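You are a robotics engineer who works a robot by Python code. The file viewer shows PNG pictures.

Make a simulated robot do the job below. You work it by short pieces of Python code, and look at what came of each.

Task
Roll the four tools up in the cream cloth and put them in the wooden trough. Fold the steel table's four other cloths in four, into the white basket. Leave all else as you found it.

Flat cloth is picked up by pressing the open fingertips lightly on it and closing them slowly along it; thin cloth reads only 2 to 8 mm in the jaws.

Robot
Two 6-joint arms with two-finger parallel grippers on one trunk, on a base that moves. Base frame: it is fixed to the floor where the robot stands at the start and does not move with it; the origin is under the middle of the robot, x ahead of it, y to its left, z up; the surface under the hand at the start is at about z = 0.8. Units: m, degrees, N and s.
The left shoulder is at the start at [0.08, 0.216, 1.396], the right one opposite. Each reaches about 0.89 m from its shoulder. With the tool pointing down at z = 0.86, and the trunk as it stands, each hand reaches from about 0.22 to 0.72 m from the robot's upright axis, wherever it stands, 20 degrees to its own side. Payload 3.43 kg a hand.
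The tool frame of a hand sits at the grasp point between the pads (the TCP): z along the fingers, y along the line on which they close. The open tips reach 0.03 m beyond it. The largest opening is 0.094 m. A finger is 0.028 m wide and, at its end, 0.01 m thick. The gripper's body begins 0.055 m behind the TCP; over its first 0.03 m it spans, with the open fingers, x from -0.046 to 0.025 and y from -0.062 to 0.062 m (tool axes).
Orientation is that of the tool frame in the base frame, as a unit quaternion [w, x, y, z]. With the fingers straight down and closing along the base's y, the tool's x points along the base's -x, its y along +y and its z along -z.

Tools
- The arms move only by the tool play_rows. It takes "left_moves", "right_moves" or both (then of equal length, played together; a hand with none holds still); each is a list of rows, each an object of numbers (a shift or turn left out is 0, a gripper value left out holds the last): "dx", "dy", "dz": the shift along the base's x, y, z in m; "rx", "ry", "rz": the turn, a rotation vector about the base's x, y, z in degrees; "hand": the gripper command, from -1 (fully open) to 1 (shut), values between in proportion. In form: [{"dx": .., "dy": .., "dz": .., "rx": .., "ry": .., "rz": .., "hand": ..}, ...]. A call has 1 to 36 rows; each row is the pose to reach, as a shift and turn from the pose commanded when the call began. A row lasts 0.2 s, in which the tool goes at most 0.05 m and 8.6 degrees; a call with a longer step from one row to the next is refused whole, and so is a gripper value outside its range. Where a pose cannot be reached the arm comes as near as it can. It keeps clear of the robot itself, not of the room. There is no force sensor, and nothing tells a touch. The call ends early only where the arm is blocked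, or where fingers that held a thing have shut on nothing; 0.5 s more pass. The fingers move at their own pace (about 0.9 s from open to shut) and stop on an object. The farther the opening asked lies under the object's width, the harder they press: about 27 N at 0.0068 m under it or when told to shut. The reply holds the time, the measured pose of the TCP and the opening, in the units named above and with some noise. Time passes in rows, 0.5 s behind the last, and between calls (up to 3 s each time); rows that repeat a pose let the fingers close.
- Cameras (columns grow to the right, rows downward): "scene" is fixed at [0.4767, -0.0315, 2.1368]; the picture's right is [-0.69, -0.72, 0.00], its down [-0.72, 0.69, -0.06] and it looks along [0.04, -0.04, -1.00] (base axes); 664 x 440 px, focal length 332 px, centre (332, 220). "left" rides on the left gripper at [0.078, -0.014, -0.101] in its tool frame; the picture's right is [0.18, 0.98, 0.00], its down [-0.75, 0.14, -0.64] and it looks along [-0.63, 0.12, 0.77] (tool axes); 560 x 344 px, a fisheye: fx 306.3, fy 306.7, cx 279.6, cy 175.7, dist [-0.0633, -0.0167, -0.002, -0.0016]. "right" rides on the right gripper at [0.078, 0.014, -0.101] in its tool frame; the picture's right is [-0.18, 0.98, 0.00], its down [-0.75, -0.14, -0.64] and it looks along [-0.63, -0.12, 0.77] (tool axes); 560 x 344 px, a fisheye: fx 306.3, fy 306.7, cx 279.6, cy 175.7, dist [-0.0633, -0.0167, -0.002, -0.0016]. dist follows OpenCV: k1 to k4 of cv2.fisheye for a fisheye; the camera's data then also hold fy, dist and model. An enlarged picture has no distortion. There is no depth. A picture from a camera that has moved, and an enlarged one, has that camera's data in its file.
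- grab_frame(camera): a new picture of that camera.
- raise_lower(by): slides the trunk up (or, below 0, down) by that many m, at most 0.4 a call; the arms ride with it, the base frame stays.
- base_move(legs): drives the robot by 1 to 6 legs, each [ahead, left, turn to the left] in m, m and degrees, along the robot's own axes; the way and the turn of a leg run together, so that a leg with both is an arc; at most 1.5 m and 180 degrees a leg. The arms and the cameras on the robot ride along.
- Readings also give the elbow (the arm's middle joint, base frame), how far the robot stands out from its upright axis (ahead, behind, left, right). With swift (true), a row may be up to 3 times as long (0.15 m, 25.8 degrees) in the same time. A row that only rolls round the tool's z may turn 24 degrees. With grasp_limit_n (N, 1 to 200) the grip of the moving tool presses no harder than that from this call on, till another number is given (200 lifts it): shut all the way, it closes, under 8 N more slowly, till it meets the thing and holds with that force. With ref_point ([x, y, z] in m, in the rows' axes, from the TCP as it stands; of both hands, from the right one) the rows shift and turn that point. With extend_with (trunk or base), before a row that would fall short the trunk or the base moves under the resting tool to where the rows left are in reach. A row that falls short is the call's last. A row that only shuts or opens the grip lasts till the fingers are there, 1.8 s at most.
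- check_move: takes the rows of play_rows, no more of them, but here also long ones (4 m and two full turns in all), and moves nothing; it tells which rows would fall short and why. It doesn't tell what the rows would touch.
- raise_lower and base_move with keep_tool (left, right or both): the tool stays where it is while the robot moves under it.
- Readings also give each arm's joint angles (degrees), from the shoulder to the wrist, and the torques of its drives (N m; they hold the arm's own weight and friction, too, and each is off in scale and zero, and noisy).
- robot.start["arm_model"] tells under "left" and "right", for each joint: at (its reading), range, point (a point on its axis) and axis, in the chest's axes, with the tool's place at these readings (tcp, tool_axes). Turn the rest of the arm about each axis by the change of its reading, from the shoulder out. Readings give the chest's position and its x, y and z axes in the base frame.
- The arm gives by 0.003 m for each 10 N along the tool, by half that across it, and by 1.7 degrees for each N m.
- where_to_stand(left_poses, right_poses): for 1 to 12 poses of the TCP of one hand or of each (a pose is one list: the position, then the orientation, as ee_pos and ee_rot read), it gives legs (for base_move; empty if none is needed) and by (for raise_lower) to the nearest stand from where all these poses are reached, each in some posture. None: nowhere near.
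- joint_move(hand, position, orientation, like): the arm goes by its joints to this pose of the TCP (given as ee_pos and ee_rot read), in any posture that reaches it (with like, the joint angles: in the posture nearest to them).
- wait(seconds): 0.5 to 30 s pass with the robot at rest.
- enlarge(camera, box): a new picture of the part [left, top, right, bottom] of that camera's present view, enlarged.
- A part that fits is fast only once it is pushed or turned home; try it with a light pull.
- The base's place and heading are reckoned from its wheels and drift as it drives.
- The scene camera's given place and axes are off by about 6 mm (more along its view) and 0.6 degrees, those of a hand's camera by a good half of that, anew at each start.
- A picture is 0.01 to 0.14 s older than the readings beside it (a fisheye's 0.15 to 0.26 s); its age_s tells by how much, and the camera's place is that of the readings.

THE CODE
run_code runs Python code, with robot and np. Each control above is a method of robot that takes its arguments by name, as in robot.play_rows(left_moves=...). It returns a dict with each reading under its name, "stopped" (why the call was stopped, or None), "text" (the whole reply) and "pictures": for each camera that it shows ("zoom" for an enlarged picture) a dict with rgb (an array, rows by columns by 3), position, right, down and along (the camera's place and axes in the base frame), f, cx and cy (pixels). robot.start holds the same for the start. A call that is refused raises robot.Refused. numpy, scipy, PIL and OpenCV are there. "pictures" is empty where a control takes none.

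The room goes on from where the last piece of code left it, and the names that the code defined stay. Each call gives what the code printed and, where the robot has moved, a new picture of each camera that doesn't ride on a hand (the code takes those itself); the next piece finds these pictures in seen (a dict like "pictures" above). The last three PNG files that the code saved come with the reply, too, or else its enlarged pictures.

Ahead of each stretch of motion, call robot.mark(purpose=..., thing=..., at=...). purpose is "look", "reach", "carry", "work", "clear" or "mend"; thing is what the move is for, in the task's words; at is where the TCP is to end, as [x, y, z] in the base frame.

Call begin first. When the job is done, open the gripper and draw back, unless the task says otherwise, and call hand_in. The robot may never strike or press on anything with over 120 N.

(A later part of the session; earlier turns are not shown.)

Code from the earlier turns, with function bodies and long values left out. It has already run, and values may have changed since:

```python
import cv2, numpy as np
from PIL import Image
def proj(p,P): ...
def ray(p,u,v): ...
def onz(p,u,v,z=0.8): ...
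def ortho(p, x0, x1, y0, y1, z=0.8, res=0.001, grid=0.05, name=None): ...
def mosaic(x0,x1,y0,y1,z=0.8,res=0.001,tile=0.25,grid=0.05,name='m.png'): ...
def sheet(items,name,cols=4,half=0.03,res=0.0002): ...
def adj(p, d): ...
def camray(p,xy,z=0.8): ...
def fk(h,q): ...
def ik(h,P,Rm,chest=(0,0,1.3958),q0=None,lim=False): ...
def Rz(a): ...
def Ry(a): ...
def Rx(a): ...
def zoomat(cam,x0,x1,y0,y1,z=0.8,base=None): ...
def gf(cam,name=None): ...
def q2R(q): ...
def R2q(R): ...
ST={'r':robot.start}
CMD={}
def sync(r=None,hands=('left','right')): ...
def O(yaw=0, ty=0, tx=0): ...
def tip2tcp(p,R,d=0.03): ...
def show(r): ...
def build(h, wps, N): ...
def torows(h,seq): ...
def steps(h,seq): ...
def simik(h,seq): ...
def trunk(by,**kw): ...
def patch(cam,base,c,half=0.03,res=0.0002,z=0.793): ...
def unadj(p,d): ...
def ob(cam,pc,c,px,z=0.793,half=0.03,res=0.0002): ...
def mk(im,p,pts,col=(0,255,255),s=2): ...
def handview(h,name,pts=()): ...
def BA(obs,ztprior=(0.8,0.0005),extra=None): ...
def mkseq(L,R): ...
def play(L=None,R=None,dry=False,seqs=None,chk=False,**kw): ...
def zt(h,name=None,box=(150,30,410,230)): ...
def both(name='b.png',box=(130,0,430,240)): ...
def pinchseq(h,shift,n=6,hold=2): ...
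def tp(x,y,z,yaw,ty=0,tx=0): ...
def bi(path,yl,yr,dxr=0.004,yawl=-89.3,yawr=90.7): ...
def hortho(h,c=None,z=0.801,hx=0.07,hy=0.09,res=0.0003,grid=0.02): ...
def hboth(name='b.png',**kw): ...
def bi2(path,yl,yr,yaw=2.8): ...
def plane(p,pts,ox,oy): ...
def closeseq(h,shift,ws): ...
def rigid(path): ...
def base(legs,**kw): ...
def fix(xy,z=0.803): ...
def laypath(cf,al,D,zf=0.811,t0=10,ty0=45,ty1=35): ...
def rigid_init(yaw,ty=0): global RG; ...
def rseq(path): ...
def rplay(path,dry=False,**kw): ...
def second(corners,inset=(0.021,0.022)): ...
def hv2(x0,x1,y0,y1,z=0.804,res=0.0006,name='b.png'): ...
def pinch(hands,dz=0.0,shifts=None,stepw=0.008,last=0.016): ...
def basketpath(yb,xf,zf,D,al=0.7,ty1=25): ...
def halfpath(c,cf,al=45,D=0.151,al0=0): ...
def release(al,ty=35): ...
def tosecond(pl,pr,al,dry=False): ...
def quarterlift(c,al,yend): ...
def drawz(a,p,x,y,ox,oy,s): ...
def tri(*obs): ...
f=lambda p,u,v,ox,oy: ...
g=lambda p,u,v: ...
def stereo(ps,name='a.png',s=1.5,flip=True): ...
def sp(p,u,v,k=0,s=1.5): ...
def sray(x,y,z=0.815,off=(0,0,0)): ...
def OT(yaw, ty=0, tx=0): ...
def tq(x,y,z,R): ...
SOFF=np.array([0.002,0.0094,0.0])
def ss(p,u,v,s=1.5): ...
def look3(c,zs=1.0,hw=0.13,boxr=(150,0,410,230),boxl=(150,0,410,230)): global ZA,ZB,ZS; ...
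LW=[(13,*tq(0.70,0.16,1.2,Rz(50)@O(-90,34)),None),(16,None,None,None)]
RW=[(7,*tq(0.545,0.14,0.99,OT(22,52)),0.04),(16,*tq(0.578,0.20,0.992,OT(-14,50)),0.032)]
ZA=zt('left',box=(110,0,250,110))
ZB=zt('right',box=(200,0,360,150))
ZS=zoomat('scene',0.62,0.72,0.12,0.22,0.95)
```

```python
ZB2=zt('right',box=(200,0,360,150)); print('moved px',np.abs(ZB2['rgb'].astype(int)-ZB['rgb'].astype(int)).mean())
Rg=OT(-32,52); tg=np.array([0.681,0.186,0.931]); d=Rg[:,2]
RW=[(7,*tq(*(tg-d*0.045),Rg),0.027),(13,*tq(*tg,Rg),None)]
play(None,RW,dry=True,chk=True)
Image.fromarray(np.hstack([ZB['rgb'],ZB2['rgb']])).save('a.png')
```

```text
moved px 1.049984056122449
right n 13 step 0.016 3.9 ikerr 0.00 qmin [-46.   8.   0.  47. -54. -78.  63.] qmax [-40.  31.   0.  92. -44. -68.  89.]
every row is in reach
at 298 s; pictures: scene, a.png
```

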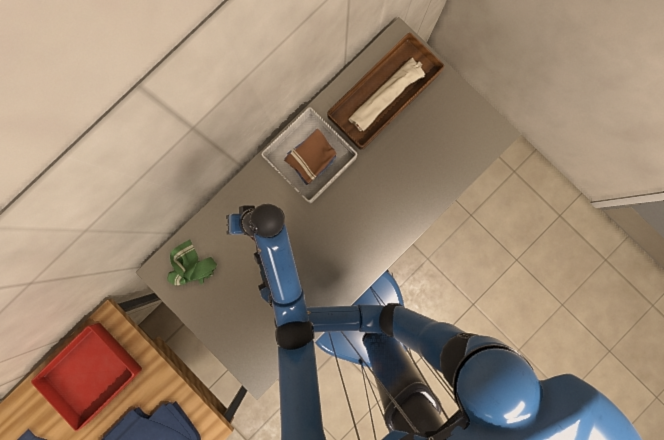

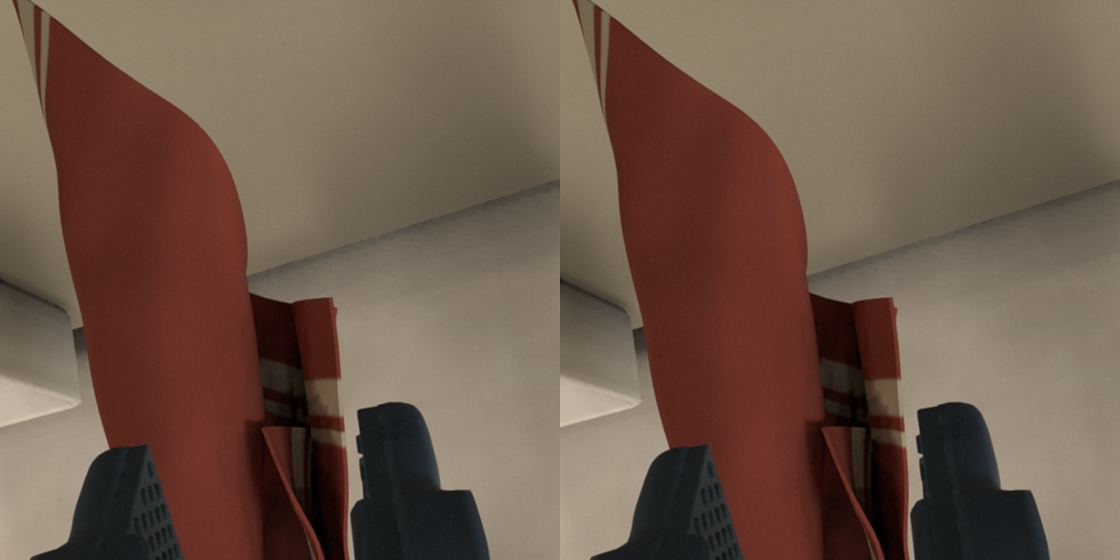

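```python
import inspect
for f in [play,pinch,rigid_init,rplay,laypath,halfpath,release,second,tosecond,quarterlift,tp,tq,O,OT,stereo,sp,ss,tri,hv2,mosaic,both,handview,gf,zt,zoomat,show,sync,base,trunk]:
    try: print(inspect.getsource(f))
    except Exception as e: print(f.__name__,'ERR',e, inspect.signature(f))
print(RW, tg, d)
show()
```

```text
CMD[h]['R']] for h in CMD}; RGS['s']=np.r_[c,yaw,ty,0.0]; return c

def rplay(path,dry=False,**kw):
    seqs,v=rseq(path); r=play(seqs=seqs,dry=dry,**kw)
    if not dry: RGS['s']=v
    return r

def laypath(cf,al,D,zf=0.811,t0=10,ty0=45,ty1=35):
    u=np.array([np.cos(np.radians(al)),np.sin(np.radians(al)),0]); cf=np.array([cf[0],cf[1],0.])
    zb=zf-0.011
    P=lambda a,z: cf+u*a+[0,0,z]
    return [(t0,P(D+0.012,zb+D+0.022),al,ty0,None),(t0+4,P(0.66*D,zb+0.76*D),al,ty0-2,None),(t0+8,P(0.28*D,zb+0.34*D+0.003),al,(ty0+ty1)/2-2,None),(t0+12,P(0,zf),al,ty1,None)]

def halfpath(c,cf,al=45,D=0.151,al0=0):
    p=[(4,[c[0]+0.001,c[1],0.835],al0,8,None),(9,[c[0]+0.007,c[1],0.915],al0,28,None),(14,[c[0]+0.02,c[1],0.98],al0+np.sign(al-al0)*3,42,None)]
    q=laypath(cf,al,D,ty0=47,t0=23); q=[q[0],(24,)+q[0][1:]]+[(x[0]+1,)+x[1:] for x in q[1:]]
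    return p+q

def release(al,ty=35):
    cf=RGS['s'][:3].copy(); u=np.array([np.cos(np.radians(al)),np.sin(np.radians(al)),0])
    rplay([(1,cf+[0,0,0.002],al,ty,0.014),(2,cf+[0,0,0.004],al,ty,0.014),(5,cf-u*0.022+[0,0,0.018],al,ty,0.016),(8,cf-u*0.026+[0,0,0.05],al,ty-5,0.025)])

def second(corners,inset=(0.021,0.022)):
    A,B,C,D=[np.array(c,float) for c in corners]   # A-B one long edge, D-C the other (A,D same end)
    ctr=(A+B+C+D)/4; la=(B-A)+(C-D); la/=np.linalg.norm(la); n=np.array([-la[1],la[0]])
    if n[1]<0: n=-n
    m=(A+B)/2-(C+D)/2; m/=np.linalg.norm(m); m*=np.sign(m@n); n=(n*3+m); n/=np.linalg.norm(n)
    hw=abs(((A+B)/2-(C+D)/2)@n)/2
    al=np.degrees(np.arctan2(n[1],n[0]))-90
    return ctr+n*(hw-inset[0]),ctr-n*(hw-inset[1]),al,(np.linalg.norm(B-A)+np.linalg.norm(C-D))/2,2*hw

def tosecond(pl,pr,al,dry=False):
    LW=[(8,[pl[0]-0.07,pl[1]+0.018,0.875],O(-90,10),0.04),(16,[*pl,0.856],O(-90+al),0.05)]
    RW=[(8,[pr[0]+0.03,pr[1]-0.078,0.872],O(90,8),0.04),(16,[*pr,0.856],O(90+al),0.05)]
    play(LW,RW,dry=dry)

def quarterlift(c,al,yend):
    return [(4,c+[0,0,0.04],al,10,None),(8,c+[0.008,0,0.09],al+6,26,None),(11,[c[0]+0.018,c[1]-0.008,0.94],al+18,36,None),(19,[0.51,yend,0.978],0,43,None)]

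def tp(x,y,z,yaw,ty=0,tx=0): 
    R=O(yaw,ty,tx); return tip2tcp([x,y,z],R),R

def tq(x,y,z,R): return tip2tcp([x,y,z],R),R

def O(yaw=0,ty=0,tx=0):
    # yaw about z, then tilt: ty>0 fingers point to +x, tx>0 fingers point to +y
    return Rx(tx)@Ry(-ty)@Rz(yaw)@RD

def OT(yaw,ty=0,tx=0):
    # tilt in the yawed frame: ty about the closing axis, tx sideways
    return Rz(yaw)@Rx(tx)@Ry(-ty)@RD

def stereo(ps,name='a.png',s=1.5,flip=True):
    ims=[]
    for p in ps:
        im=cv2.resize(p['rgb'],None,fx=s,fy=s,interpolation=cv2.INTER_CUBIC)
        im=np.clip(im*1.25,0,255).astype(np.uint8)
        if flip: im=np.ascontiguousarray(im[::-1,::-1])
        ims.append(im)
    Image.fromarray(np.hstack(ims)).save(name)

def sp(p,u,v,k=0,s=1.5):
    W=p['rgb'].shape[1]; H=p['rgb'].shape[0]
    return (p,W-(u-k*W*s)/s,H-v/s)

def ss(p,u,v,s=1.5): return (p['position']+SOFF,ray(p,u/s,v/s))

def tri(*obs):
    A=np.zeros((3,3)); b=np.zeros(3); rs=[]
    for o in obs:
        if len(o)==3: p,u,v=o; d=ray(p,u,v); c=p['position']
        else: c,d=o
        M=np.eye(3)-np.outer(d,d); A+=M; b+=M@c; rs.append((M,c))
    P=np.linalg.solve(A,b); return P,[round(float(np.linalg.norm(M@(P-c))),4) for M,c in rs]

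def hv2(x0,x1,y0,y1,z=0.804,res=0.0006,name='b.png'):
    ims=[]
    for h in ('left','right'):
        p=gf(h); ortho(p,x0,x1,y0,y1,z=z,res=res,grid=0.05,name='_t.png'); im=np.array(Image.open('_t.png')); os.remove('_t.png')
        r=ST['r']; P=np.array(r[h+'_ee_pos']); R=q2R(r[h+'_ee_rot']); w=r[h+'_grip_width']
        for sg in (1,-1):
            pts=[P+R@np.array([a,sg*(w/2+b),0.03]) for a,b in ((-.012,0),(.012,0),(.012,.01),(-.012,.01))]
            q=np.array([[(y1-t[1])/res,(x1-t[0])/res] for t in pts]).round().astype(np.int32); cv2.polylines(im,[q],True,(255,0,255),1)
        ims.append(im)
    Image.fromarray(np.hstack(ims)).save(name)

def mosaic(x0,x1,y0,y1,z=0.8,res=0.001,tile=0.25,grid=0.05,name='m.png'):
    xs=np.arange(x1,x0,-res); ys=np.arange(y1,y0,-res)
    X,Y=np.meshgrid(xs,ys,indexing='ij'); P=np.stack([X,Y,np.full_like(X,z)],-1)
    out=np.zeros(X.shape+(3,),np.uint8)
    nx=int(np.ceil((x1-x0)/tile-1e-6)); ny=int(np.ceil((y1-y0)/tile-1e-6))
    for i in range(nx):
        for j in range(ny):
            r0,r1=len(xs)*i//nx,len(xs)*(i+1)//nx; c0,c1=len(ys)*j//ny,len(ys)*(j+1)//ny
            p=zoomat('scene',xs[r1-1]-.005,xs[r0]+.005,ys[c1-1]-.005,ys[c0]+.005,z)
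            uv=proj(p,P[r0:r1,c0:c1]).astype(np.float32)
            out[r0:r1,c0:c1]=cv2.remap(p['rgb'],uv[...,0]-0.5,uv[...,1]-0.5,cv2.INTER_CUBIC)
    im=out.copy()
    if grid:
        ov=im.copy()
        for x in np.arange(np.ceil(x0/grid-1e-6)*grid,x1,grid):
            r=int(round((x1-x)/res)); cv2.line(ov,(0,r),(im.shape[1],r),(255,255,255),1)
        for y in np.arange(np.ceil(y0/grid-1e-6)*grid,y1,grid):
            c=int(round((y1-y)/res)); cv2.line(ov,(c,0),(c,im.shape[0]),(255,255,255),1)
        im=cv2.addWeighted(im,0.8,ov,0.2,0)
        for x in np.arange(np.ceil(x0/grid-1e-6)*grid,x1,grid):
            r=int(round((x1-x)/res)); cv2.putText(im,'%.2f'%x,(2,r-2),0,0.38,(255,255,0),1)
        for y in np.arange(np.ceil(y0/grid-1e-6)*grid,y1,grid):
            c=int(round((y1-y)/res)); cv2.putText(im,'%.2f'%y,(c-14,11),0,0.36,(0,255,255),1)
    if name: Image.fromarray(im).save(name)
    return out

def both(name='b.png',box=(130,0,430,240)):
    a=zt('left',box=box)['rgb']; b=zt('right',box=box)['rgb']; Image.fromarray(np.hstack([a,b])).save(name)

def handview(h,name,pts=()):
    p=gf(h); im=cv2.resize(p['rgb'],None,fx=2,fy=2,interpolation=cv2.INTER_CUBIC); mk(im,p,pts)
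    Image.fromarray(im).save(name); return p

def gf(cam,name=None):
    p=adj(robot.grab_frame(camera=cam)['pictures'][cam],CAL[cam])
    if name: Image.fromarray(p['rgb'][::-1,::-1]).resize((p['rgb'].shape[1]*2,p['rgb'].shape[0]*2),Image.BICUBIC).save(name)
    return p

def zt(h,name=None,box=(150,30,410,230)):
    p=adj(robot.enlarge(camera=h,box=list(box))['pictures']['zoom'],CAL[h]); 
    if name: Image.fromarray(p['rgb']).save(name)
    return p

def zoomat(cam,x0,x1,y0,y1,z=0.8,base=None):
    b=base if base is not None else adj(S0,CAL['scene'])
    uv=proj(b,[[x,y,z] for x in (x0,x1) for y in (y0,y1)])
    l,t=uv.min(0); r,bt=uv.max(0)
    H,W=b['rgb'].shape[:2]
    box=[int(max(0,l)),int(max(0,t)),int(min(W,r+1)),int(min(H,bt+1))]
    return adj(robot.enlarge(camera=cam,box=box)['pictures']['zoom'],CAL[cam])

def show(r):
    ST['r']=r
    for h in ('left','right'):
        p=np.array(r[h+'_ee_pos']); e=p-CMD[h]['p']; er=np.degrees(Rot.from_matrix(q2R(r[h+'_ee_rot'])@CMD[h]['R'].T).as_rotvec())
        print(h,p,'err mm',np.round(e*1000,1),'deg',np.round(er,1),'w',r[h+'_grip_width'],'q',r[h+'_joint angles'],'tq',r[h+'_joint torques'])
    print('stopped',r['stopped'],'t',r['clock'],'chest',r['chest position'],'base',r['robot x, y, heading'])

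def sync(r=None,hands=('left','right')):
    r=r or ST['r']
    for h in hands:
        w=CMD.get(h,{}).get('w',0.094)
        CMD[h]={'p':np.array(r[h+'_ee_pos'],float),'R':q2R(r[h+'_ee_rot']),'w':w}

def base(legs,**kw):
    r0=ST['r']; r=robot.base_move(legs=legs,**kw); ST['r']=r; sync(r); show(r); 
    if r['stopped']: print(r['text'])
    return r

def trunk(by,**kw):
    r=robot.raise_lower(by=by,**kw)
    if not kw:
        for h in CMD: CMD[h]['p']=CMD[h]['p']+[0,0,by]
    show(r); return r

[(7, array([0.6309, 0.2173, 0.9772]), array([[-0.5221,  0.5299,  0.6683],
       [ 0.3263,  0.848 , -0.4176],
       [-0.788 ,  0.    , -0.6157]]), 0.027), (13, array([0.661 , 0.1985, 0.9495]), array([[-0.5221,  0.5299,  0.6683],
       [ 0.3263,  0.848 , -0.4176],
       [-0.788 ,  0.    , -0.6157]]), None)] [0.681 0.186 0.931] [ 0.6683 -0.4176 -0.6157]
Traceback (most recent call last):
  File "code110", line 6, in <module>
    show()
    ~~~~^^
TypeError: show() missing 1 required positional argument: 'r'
at 298 s; pictures: none, as the robot has not moved
```

```python
show(ST['r'])
both('b.png',box=(100,0,460,300))
```

```text
left [0.6894 0.1467 1.2262] err mm [ 0.2 -0.4  1.3] deg [-0.1 -0.  -0.1] w 0.0053 q [-33.4, 49.0, 0.0, 72.7, -36.8, -112.3, -23.9] tq [-0.48, 22.23, -0.12, 6.95, -0.61, 0.23, -0.03]
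right [0.5557 0.2049 1.0123] err mm [-0.  -0.7  1. ] deg [ 0.1 -0.2  0.1] w 0.0338 q [-46.3, 7.5, 0.0, 94.1, -43.4, -75.7, 61.3] tq [0.96, 11.18, 0.88, 8.56, -0.81, 0.34, -0.05]
stopped None t 297.9 chest [0.045, 0.1673, 1.4708] base [0.0459, 0.1654, -0.1]
at 298 s; pictures: b.png
```

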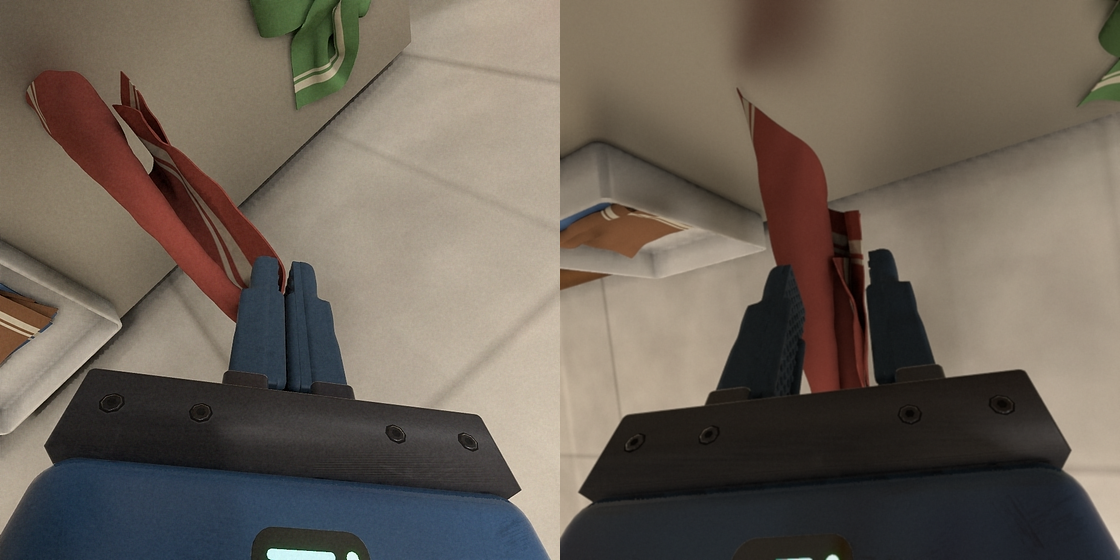

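```python
robot.mark(purpose='reach',thing='second corner of the red cloth',at=list(map(float,RW[-1][1])))
play(None,RW)
both('b.png',box=(100,0,460,300))
ZA=zt('right',box=(180,60,400,230)); Image.fromarray(np.clip(ZA['rgb']*1.5,0,255).astype(np.uint8)).save('a.png')
```

```text
left [0.6894 0.1468 1.2262] err mm [ 0.2 -0.3  1.3] deg [-0.1 -0.  -0.1] w 0.0053 q [-33.4, 49.0, 0.0, 72.7, -36.8, -112.3, -23.9] tq [-0.5, 22.71, -0.53, 6.52, -0.62, 0.23, -0.01]
right [0.661  0.1988 0.9503] err mm [0.  0.3 0.8] deg [-0.  -0.3  0.4] w 0.0267 q [-39.8, 30.2, 0.0, 48.2, -53.8, -68.2, 88.1] tq [2.27, 17.22, 0.22, 7.65, -0.77, -0.14, -0.08]
stopped None t 301.2 chest [0.045, 0.1675, 1.4708] base [0.0459, 0.1654, -0.1]
at 301 s; pictures: scene, b.png, a.png
```

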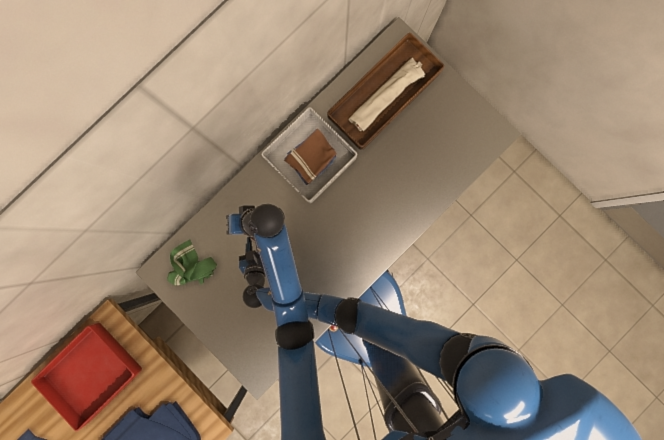

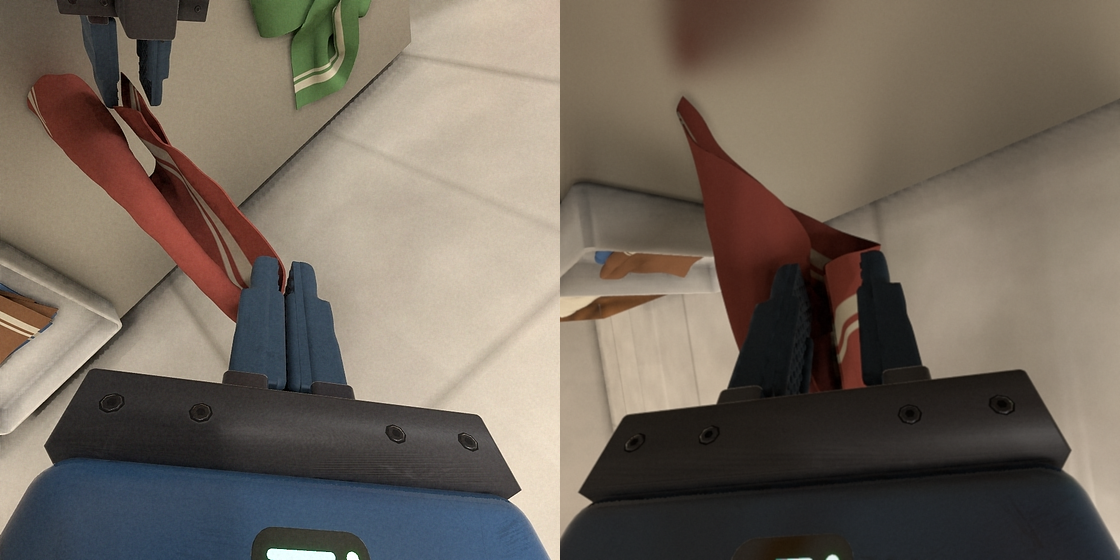

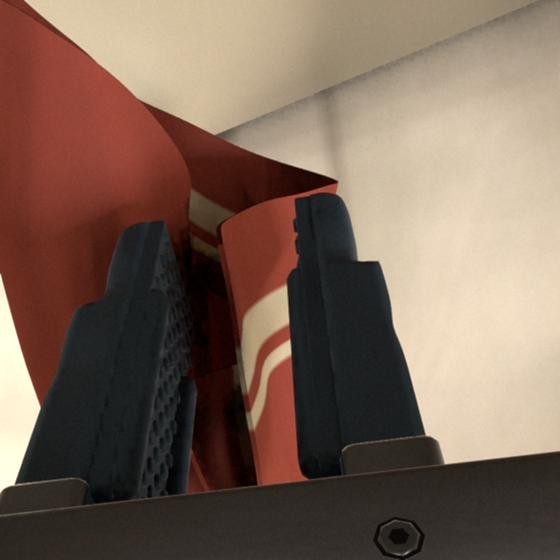

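```python
ZB=zt('left',box=(130,0,220,85)); Image.fromarray(np.clip(ZB['rgb']*1.6,0,255).astype(np.uint8)).save('a.png')
ZA=zt('right',box=(230,110,370,230)); Image.fromarray(np.clip(ZA['rgb']*1.8,0,255).astype(np.uint8)).save('b.png')
```

```text
at 301 s; pictures: a.png, b.png
```

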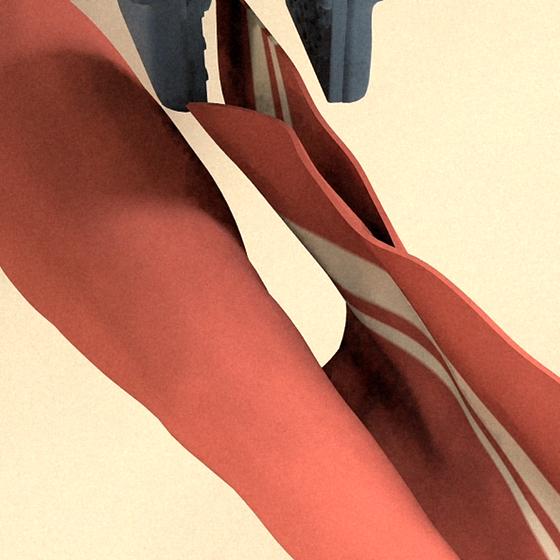

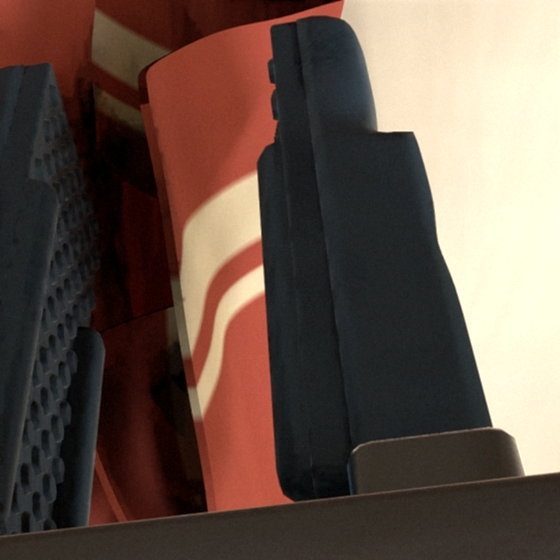

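```python
c=CMD['right']
play(seqs={'right':[(c['p'],c['R'],0.0)]})
both('b.png',box=(100,0,460,300))
ZB=zt('left',box=(130,0,220,85)); Image.fromarray(np.clip(ZB['rgb']*1.6,0,255).astype(np.uint8)).save('a.png')
```

```text
left [0.6894 0.1468 1.2262] err mm [ 0.2 -0.3  1.3] deg [-0.1 -0.  -0.1] w 0.0053 q [-33.4, 49.0, 0.0, 72.7, -36.8, -112.3, -23.9] tq [-0.66, 22.76, -0.33, 6.64, -0.64, 0.23, -0.05]
right [0.6612 0.1987 0.9498] err mm [0.2 0.2 0.3] deg [-0.  -0.2 -0.1] w 0.0019 q [-39.9, 30.7, 0.0, 47.3, -53.9, -68.4, 88.8] tq [1.0, 17.46, 0.58, 8.03, -0.93, 0.01, -0.06]
stopped None t 301.9 chest [0.045, 0.1674, 1.4708] base [0.0459, 0.1654, -0.1]
at 302 s; pictures: scene, b.png, a.png
```

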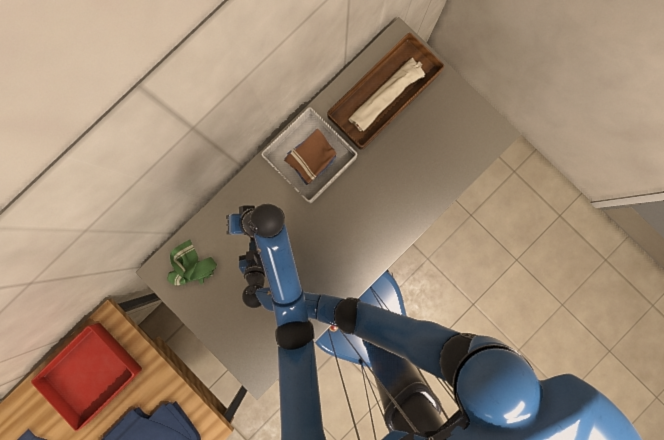

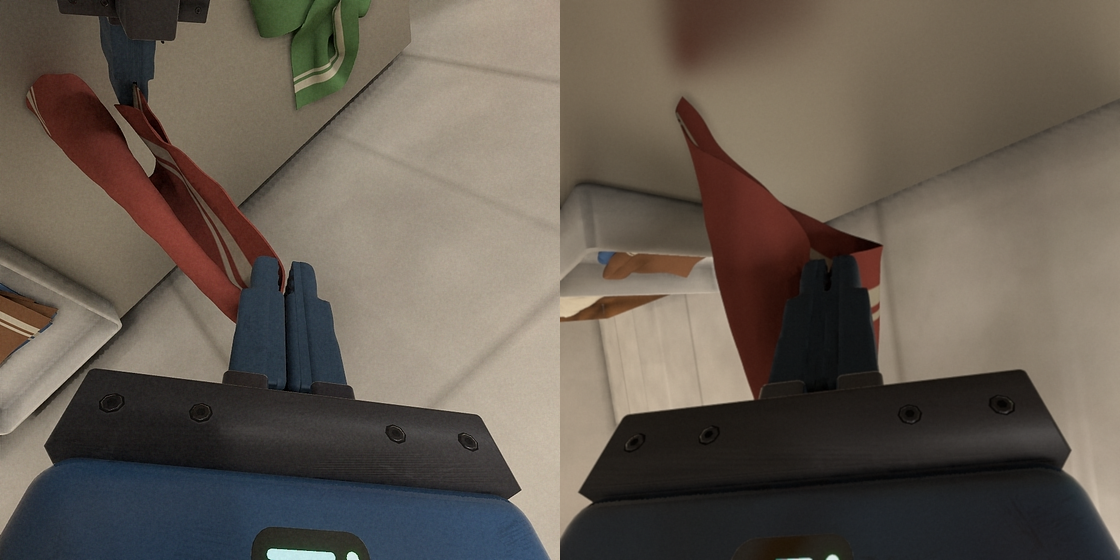

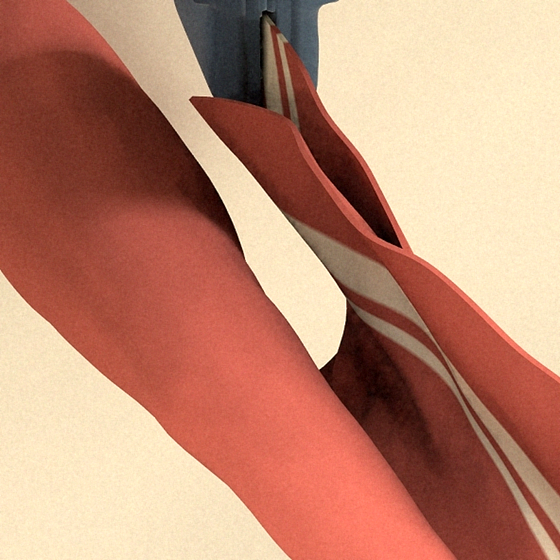

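```python
def sph(r,th,ph): 
    th,ph=np.radians([th,ph]); return r*np.array([np.sin(th)*np.cos(ph),np.sin(th)*np.sin(ph),-np.cos(th)])
l1=np.array([0.715,0.195,1.2]); l2=np.array([0.715,0.25,1.2]); l3=np.array([0.70,0.285,1.2])
r1=l1+sph(0.262,28,200); r2=l2+sph(0.25,60,243); r3=l3+sph(0.245,90,270)
LW=[(7,*tq(*l1,Rz(35)@O(-90,40)),None),(14,*tq(*l2,Rz(15)@O(-90,48)),None),(22,*tq(*l3,O(-90,55)),None)]
RW=[(7,*tq(*r1,Rz(-12)@O(22,52)),None),(14,*tq(*r2,Rz(0)@O(58,52)),None),(22,*tq(*r3,O(90,55)),None)]
print(r1,r2,r3)
play(LW,RW,dry=True,chk=True)
s=mkseq(LW,RW)
tipf=lambda e: e[0]+e[1][:,2]*0.03
print(np.round([np.linalg.norm(tipf(a)-tipf(b)) for a,b in zip(s['left'],s['right'])],3))
```

```text
[0.5994 0.1529 0.9687] [0.6167 0.0571 1.075 ] [0.7  0.04 1.2 ]
left n 22 step 0.010 3.3 ikerr 0.00 qmin [ -33.   17.    0.   73.  -38. -112.  -80.] qmax [-14.  49.   0. 117. -12. -81. -24.]
right n 22 step 0.025 7.1 ikerr 0.00 qmin [-41.  -3.   0.  50. -53. -81. -81.] qmax [-13.  29.   0. 121. -11. -63.  86.]
every row is in reach
[0.27  0.268 0.266 0.265 0.265 0.265 0.262 0.257 0.252 0.248 0.247 0.249 0.25  0.25  0.247 0.242 0.239 0.237 0.239 0.241 0.244 0.245]
at 302 s; pictures: scene
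```

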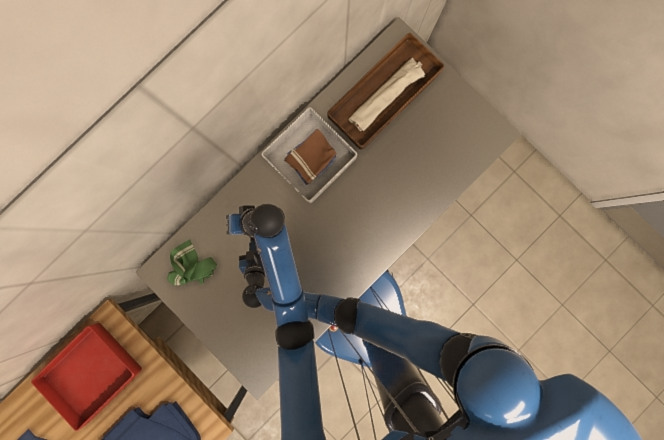

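```python
robot.mark(purpose='work',thing='red cloth: spread it by two corners',at=list(map(float,RW[-1][1])))
play(LW,RW)
pa=gf('left'); pb=gf('right'); stereo([pa,pb],'a.png',s=1.5,flip=False)
mosaic(0.5,0.9,-0.05,0.4,z=1.1,res=0.0008,name='m.png');
```

```text
left [0.6753 0.2847 1.2175] err mm [-0.1 -0.3  0.3] deg [-0.1 -0.2 -0. ] w 0.0053 q [-14.4, 17.5, 0.0, 117.6, -11.9, -81.1, -79.7] tq [-0.45, 15.3, -0.42, 6.53, -0.27, 1.0, 0.0]
right [0.6756 0.0399 1.2179] err mm [ 0.2 -0.1  0.7] deg [ 0.1 -0.  -0.1] w 0.0019 q [-13.0, 17.4, 0.0, 118.0, -10.7, -81.2, -80.6] tq [0.82, 13.6, 0.15, 7.69, -0.36, 1.03, -0.02]
stopped None t 306.8 chest [0.0448, 0.1676, 1.4708] base [0.0459, 0.1654, -0.1]
at 309 s; pictures: scene, a.png, m.png
```

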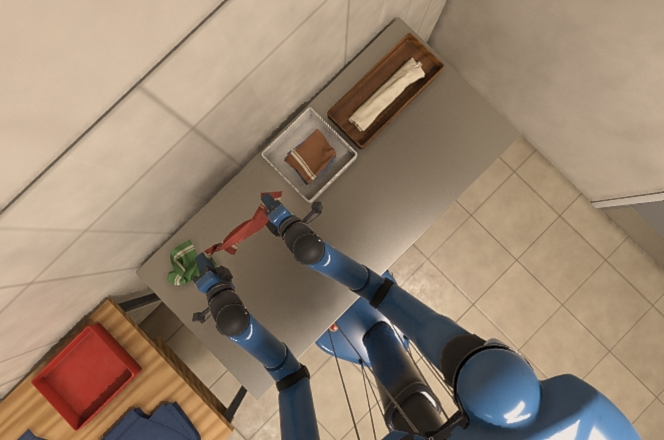

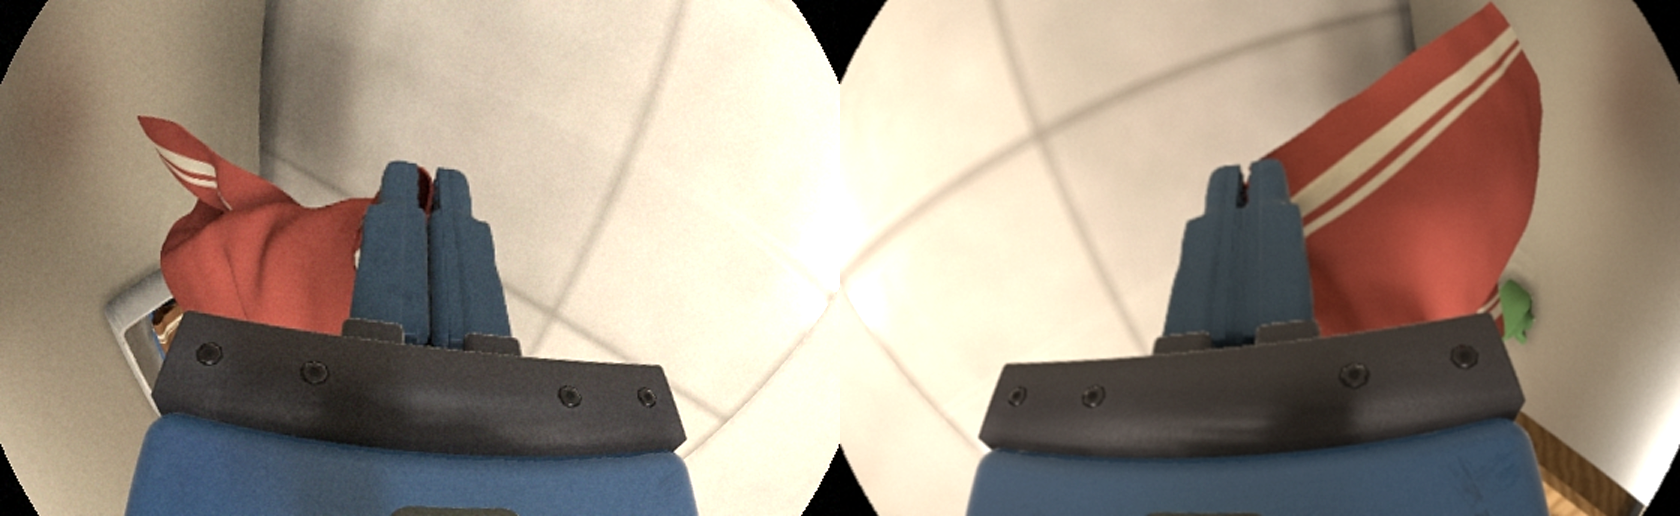

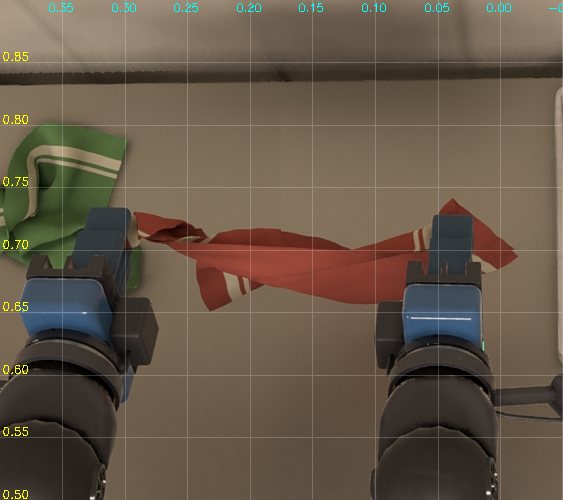

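```python
p=zoomat('scene',0.62,0.78,0.15,0.33,z=1.2); Image.fromarray(np.clip(p['rgb']*1.5,0,255).astype(np.uint8)).save('a.png')
mosaic(0.62,0.78,0.0,0.33,z=1.2,res=0.0003,tile=0.17,name='m.png')
ZA=zt('left',box=(80,60,330,250)); Image.fromarray(np.clip(ZA['rgb']*1.4,0,255).astype(np.uint8)).save('b.png')
```

```text
at 309 s; pictures: a.png, m.png, b.png
```

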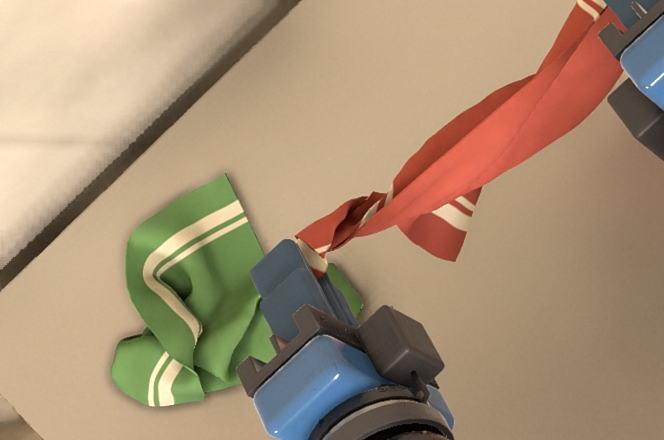

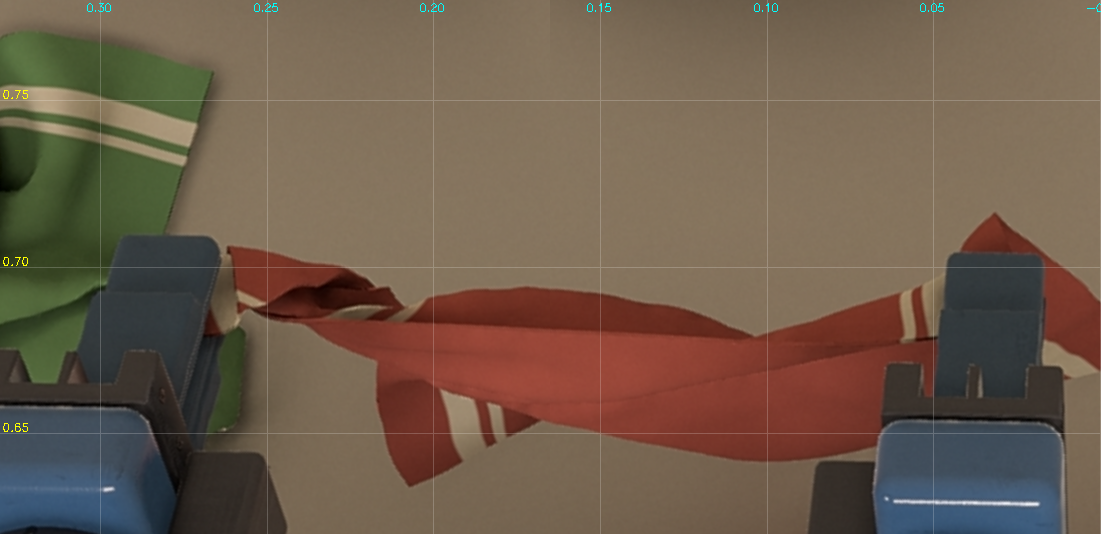

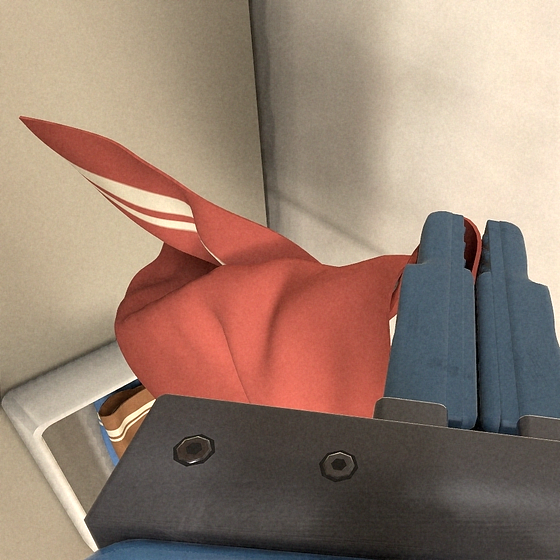

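```python
p=zoomat('scene',0.66,0.72,0.19,0.29,z=1.2); Image.fromarray(np.clip(p['rgb']*1.7,0,255).astype(np.uint8)).resize((1328,880),Image.BICUBIC).save('a.png')
ZA=zt('left',box=(200,90,320,220)); Image.fromarray(np.clip(ZA['rgb']*1.6,0,255).astype(np.uint8)).save('b.png')
ZB=zt('right',box=(260,0,520,260)); Image.fromarray(np.clip(ZB['rgb']*1.3,0,255).astype(np.uint8)).save('m.png')
```

```text
at 309 s; pictures: a.png, b.png, m.png
```

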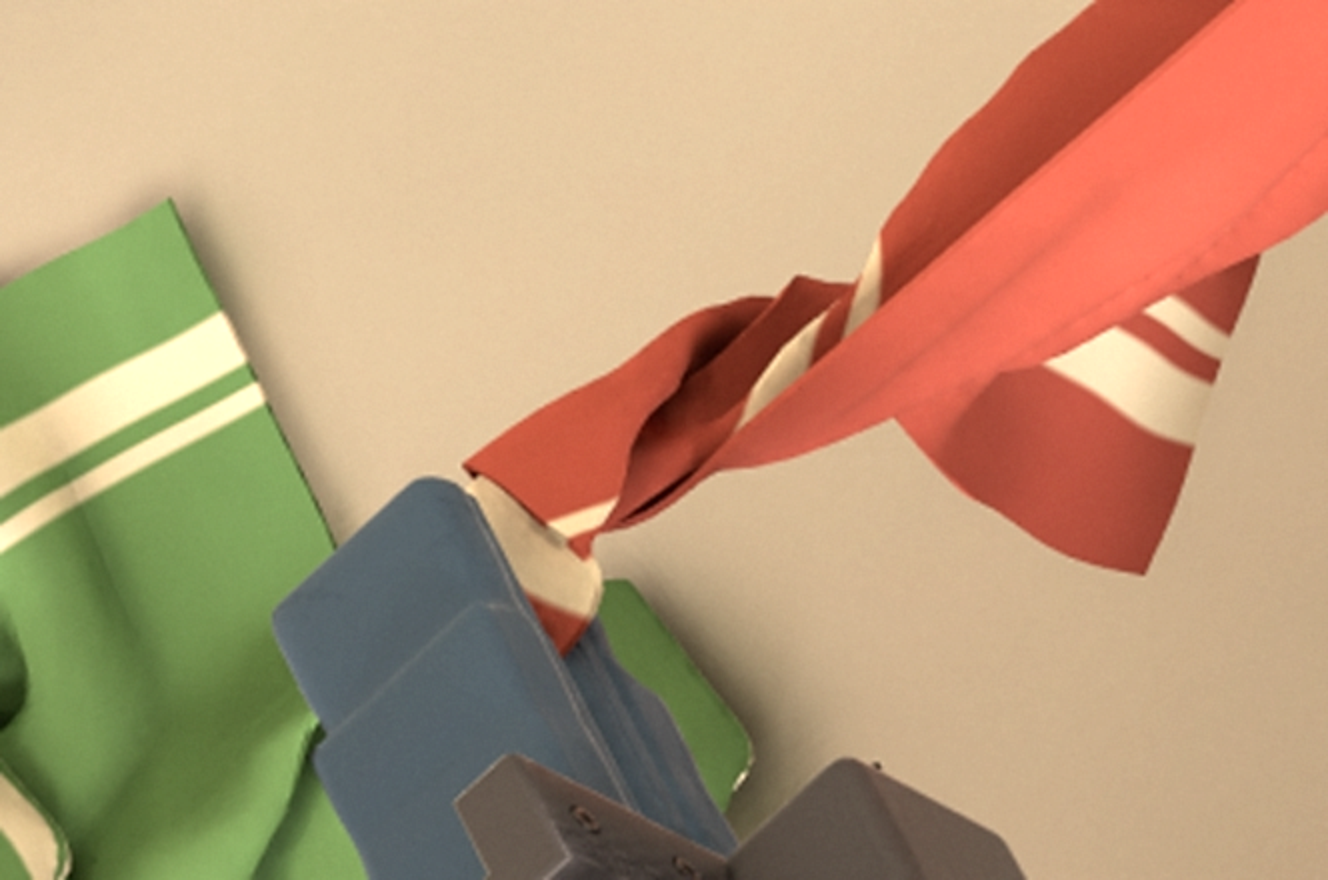

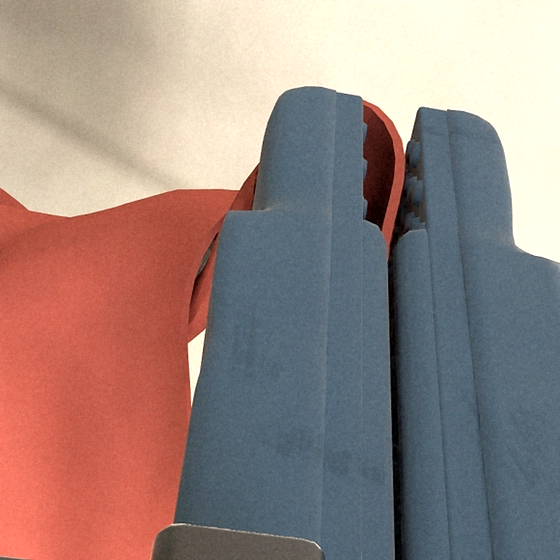

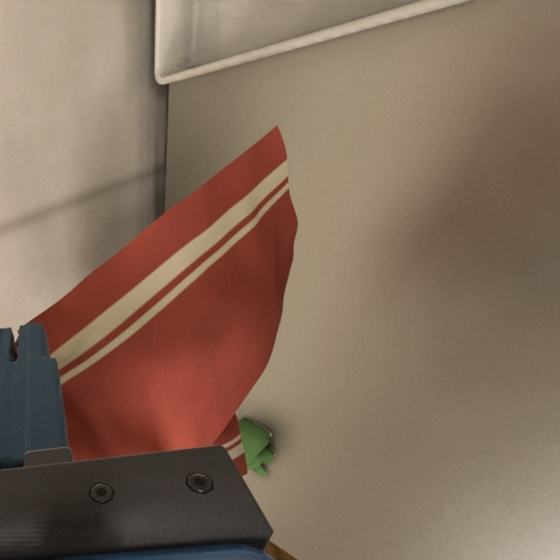

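```python
robot.mark(purpose='work',thing='red cloth: lay it flat on the table',at=[0.38,0.04,0.837])
trunk(-0.12)
P=[(4,0.675,1.035,1.035,52,48),(10,0.585,0.945,0.945,47,34),(16,0.49,0.868,0.868,42,18),(20,0.435,0.838,0.832,38,6),(24,0.40,0.828,0.812,35,-4)]
LW=[(t,*tq(x,0.285+0.006*t/24,zl,O(-90,tl)),None) for t,x,zl,zr,tr,tl in P]
RW=[(t,*tq(x,0.04,zr,O(90,tr)),None) for t,x,zl,zr,tr,tl in P]
play(LW,RW,dry=True,chk=True)
pa=gf('left'); pb=gf('right'); stereo([pa,pb],'a.png',s=1.5,flip=False)
```

```text
left [0.6757 0.2848 1.0985] err mm [ 0.3 -0.2  1.3] deg [-0.1 -0.1  0.1] w 0.0053 q [-14.4, 17.6, 0.0, 117.6, -11.9, -81.2, -79.7] tq [-0.67, 14.35, -0.23, 6.55, -0.28, 1.0, 0.0]
right [0.6757 0.0398 1.0982] err mm [ 0.3 -0.2  1. ] deg [ 0.2  0.  -0.2] w 0.0019 q [-13.0, 17.4, 0.0, 118.0, -10.8, -81.2, -80.6] tq [0.94, 13.85, 0.56, 7.85, -0.2, 0.96, -0.16]
stopped None t 310.9 chest [0.045, 0.1674, 1.3509] base [0.046, 0.1654, -0.1]
left n 24 step 0.022 3.3 ikerr 0.00 qmin [ -18.   -7.    0.  117.  -12. -114.  -80.] qmax [-14.  17.   0. 121.   1. -81. -72.]
right n 24 step 0.023 1.0 ikerr 0.00 qmin [-32. -31.   0. 118. -20. -81. -81.] qmax [-13.  17.   0. 125. -11. -64. -54.]
every row is in reach
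at 312 s; pictures: scene, a.png
```

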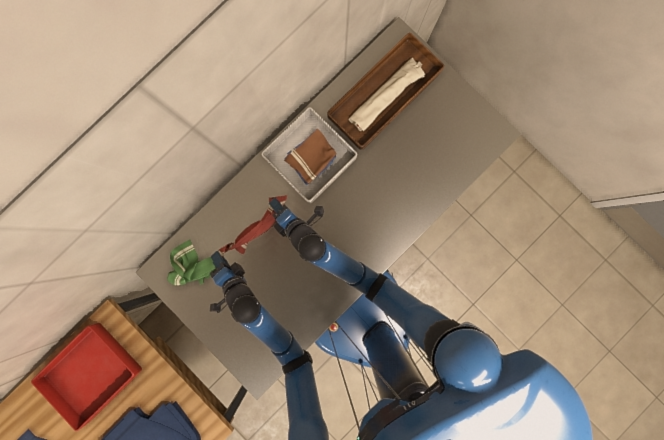

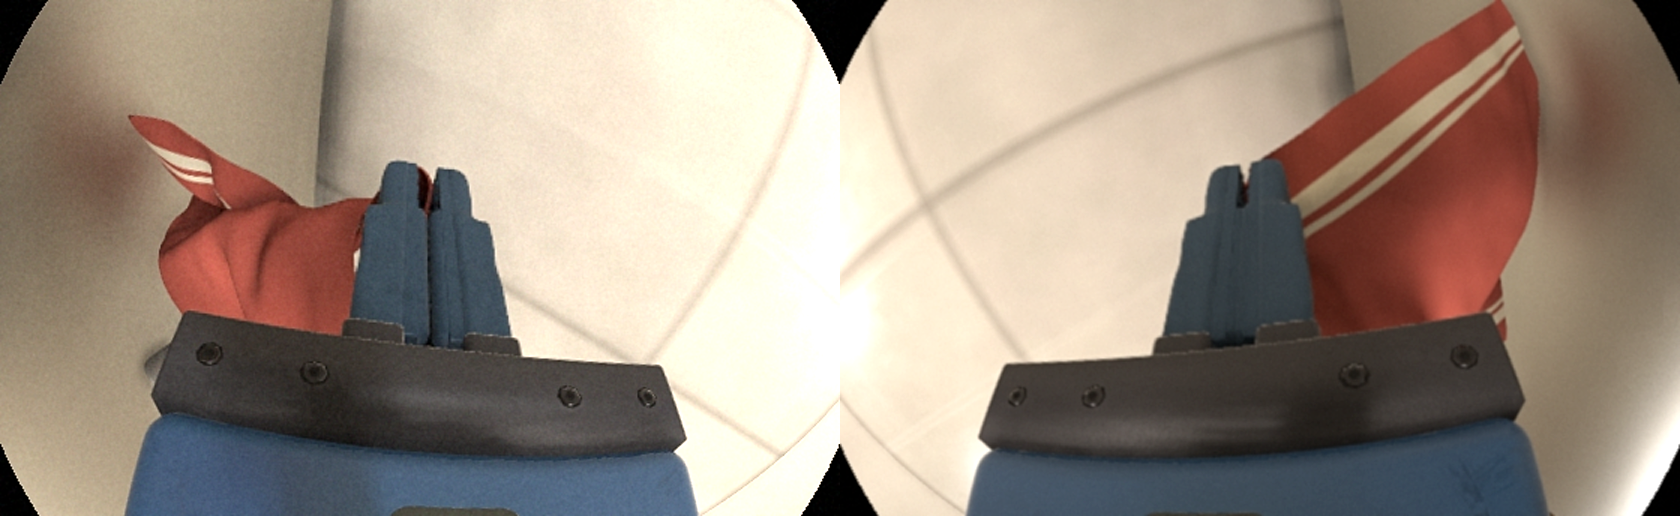

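```python
ZS=zoomat('scene',0.6,0.8,-0.05,0.33,z=0.9)
ZA=zt('left',box=(50,40,200,190)); ZB=zt('right',box=(380,0,530,150))
Image.fromarray(np.clip(ZS['rgb']*1.5,0,255).astype(np.uint8)).save('m.png')
Image.fromarray(np.hstack([ZA['rgb'],ZB['rgb']])).save('a.png'); print(ZS['rgb'].shape,ZA['rgb'].shape)
```

```text
(440, 664, 3) (560, 560, 3)
at 312 s; pictures: m.png, a.png
```

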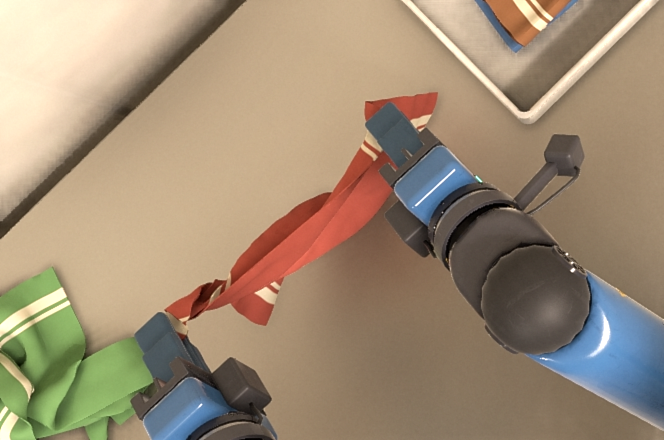

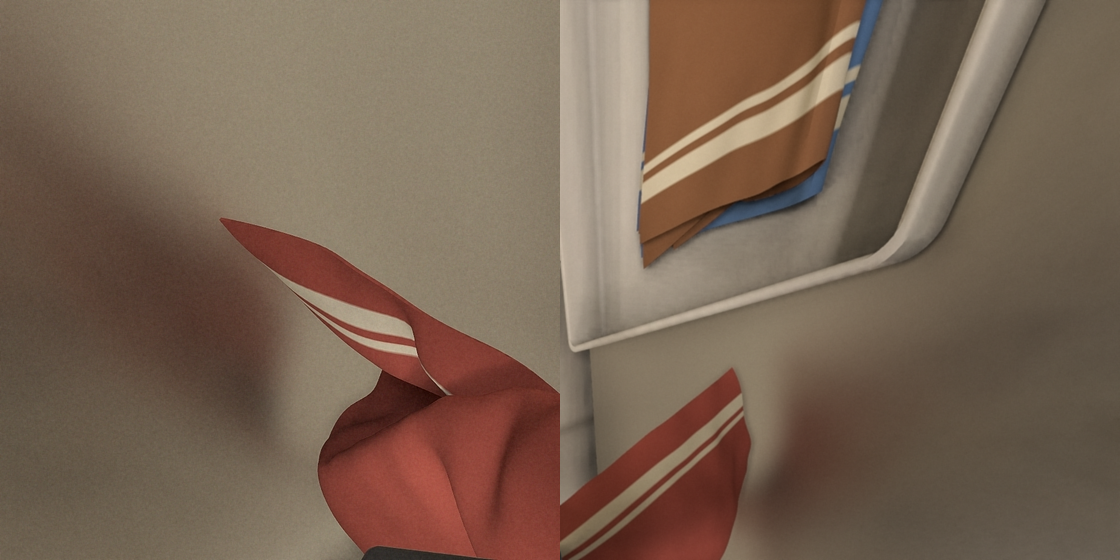

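```python
print(tri(ss(ZS,265,325,1),(ZA,220,219)))
print(tri(ss(ZS,437,92,1),(ZB,732-560,368)))
print(SOFF)
```

```text
(array([0.673 , 0.2663, 0.8853]), [0.002, 0.002])
(array([ 0.7317, -0.0006,  0.8361]), [0.0014, 0.0014])
[0.002  0.0094 0.    ]
at 312 s; pictures: none, as the robot has not moved
```

```python
P=[(4,0.67,1.045,1.05,52,48),(10,0.58,0.955,0.965,47,34),(16,0.49,0.872,0.878,42,18),(20,0.435,0.838,0.834,38,6),(24,0.40,0.828,0.812,35,-4)]
LW=[(t,*tq(x,0.285+0.006*t/24,zl,O(-90,tl)),None) for t,x,zl,zr,tr,tl in P]
RW=[(t,*tq(x,0.04,zr,O(90,tr)),None) for t,x,zl,zr,tr,tl in P]
play(LW,RW)
mosaic(0.33,0.78,-0.05,0.38,z=0.805,res=0.0007,name='m.png')
pa=gf('left'); pb=gf('right'); stereo([pa,pb],'a.png',s=1.5,flip=False)
```

```text
left [0.4019 0.2909 0.859 ] err mm [-0.2 -0.1  1.1] deg [-0.3 -0.3  0.1] w 0.0053 q [-17.4, -6.8, 0.0, 117.3, 1.5, -114.0, -71.9] tq [-0.56, 6.97, -0.12, 6.95, 0.0, -0.08, -0.01]
right [0.3833 0.0404 0.8369] err mm [0.5 0.4 0.3] deg [ 0.3  0.2 -0.2] w 0.0019 q [-31.9, -30.5, 0.0, 124.6, -19.3, -64.8, -54.2] tq [1.04, -0.31, 0.85, 8.46, -0.43, 0.48, -0.06]
stopped None t 317.5 chest [0.0446, 0.1674, 1.3509] base [0.0459, 0.1654, -0.1]
at 318 s; pictures: scene, m.png, a.png
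```

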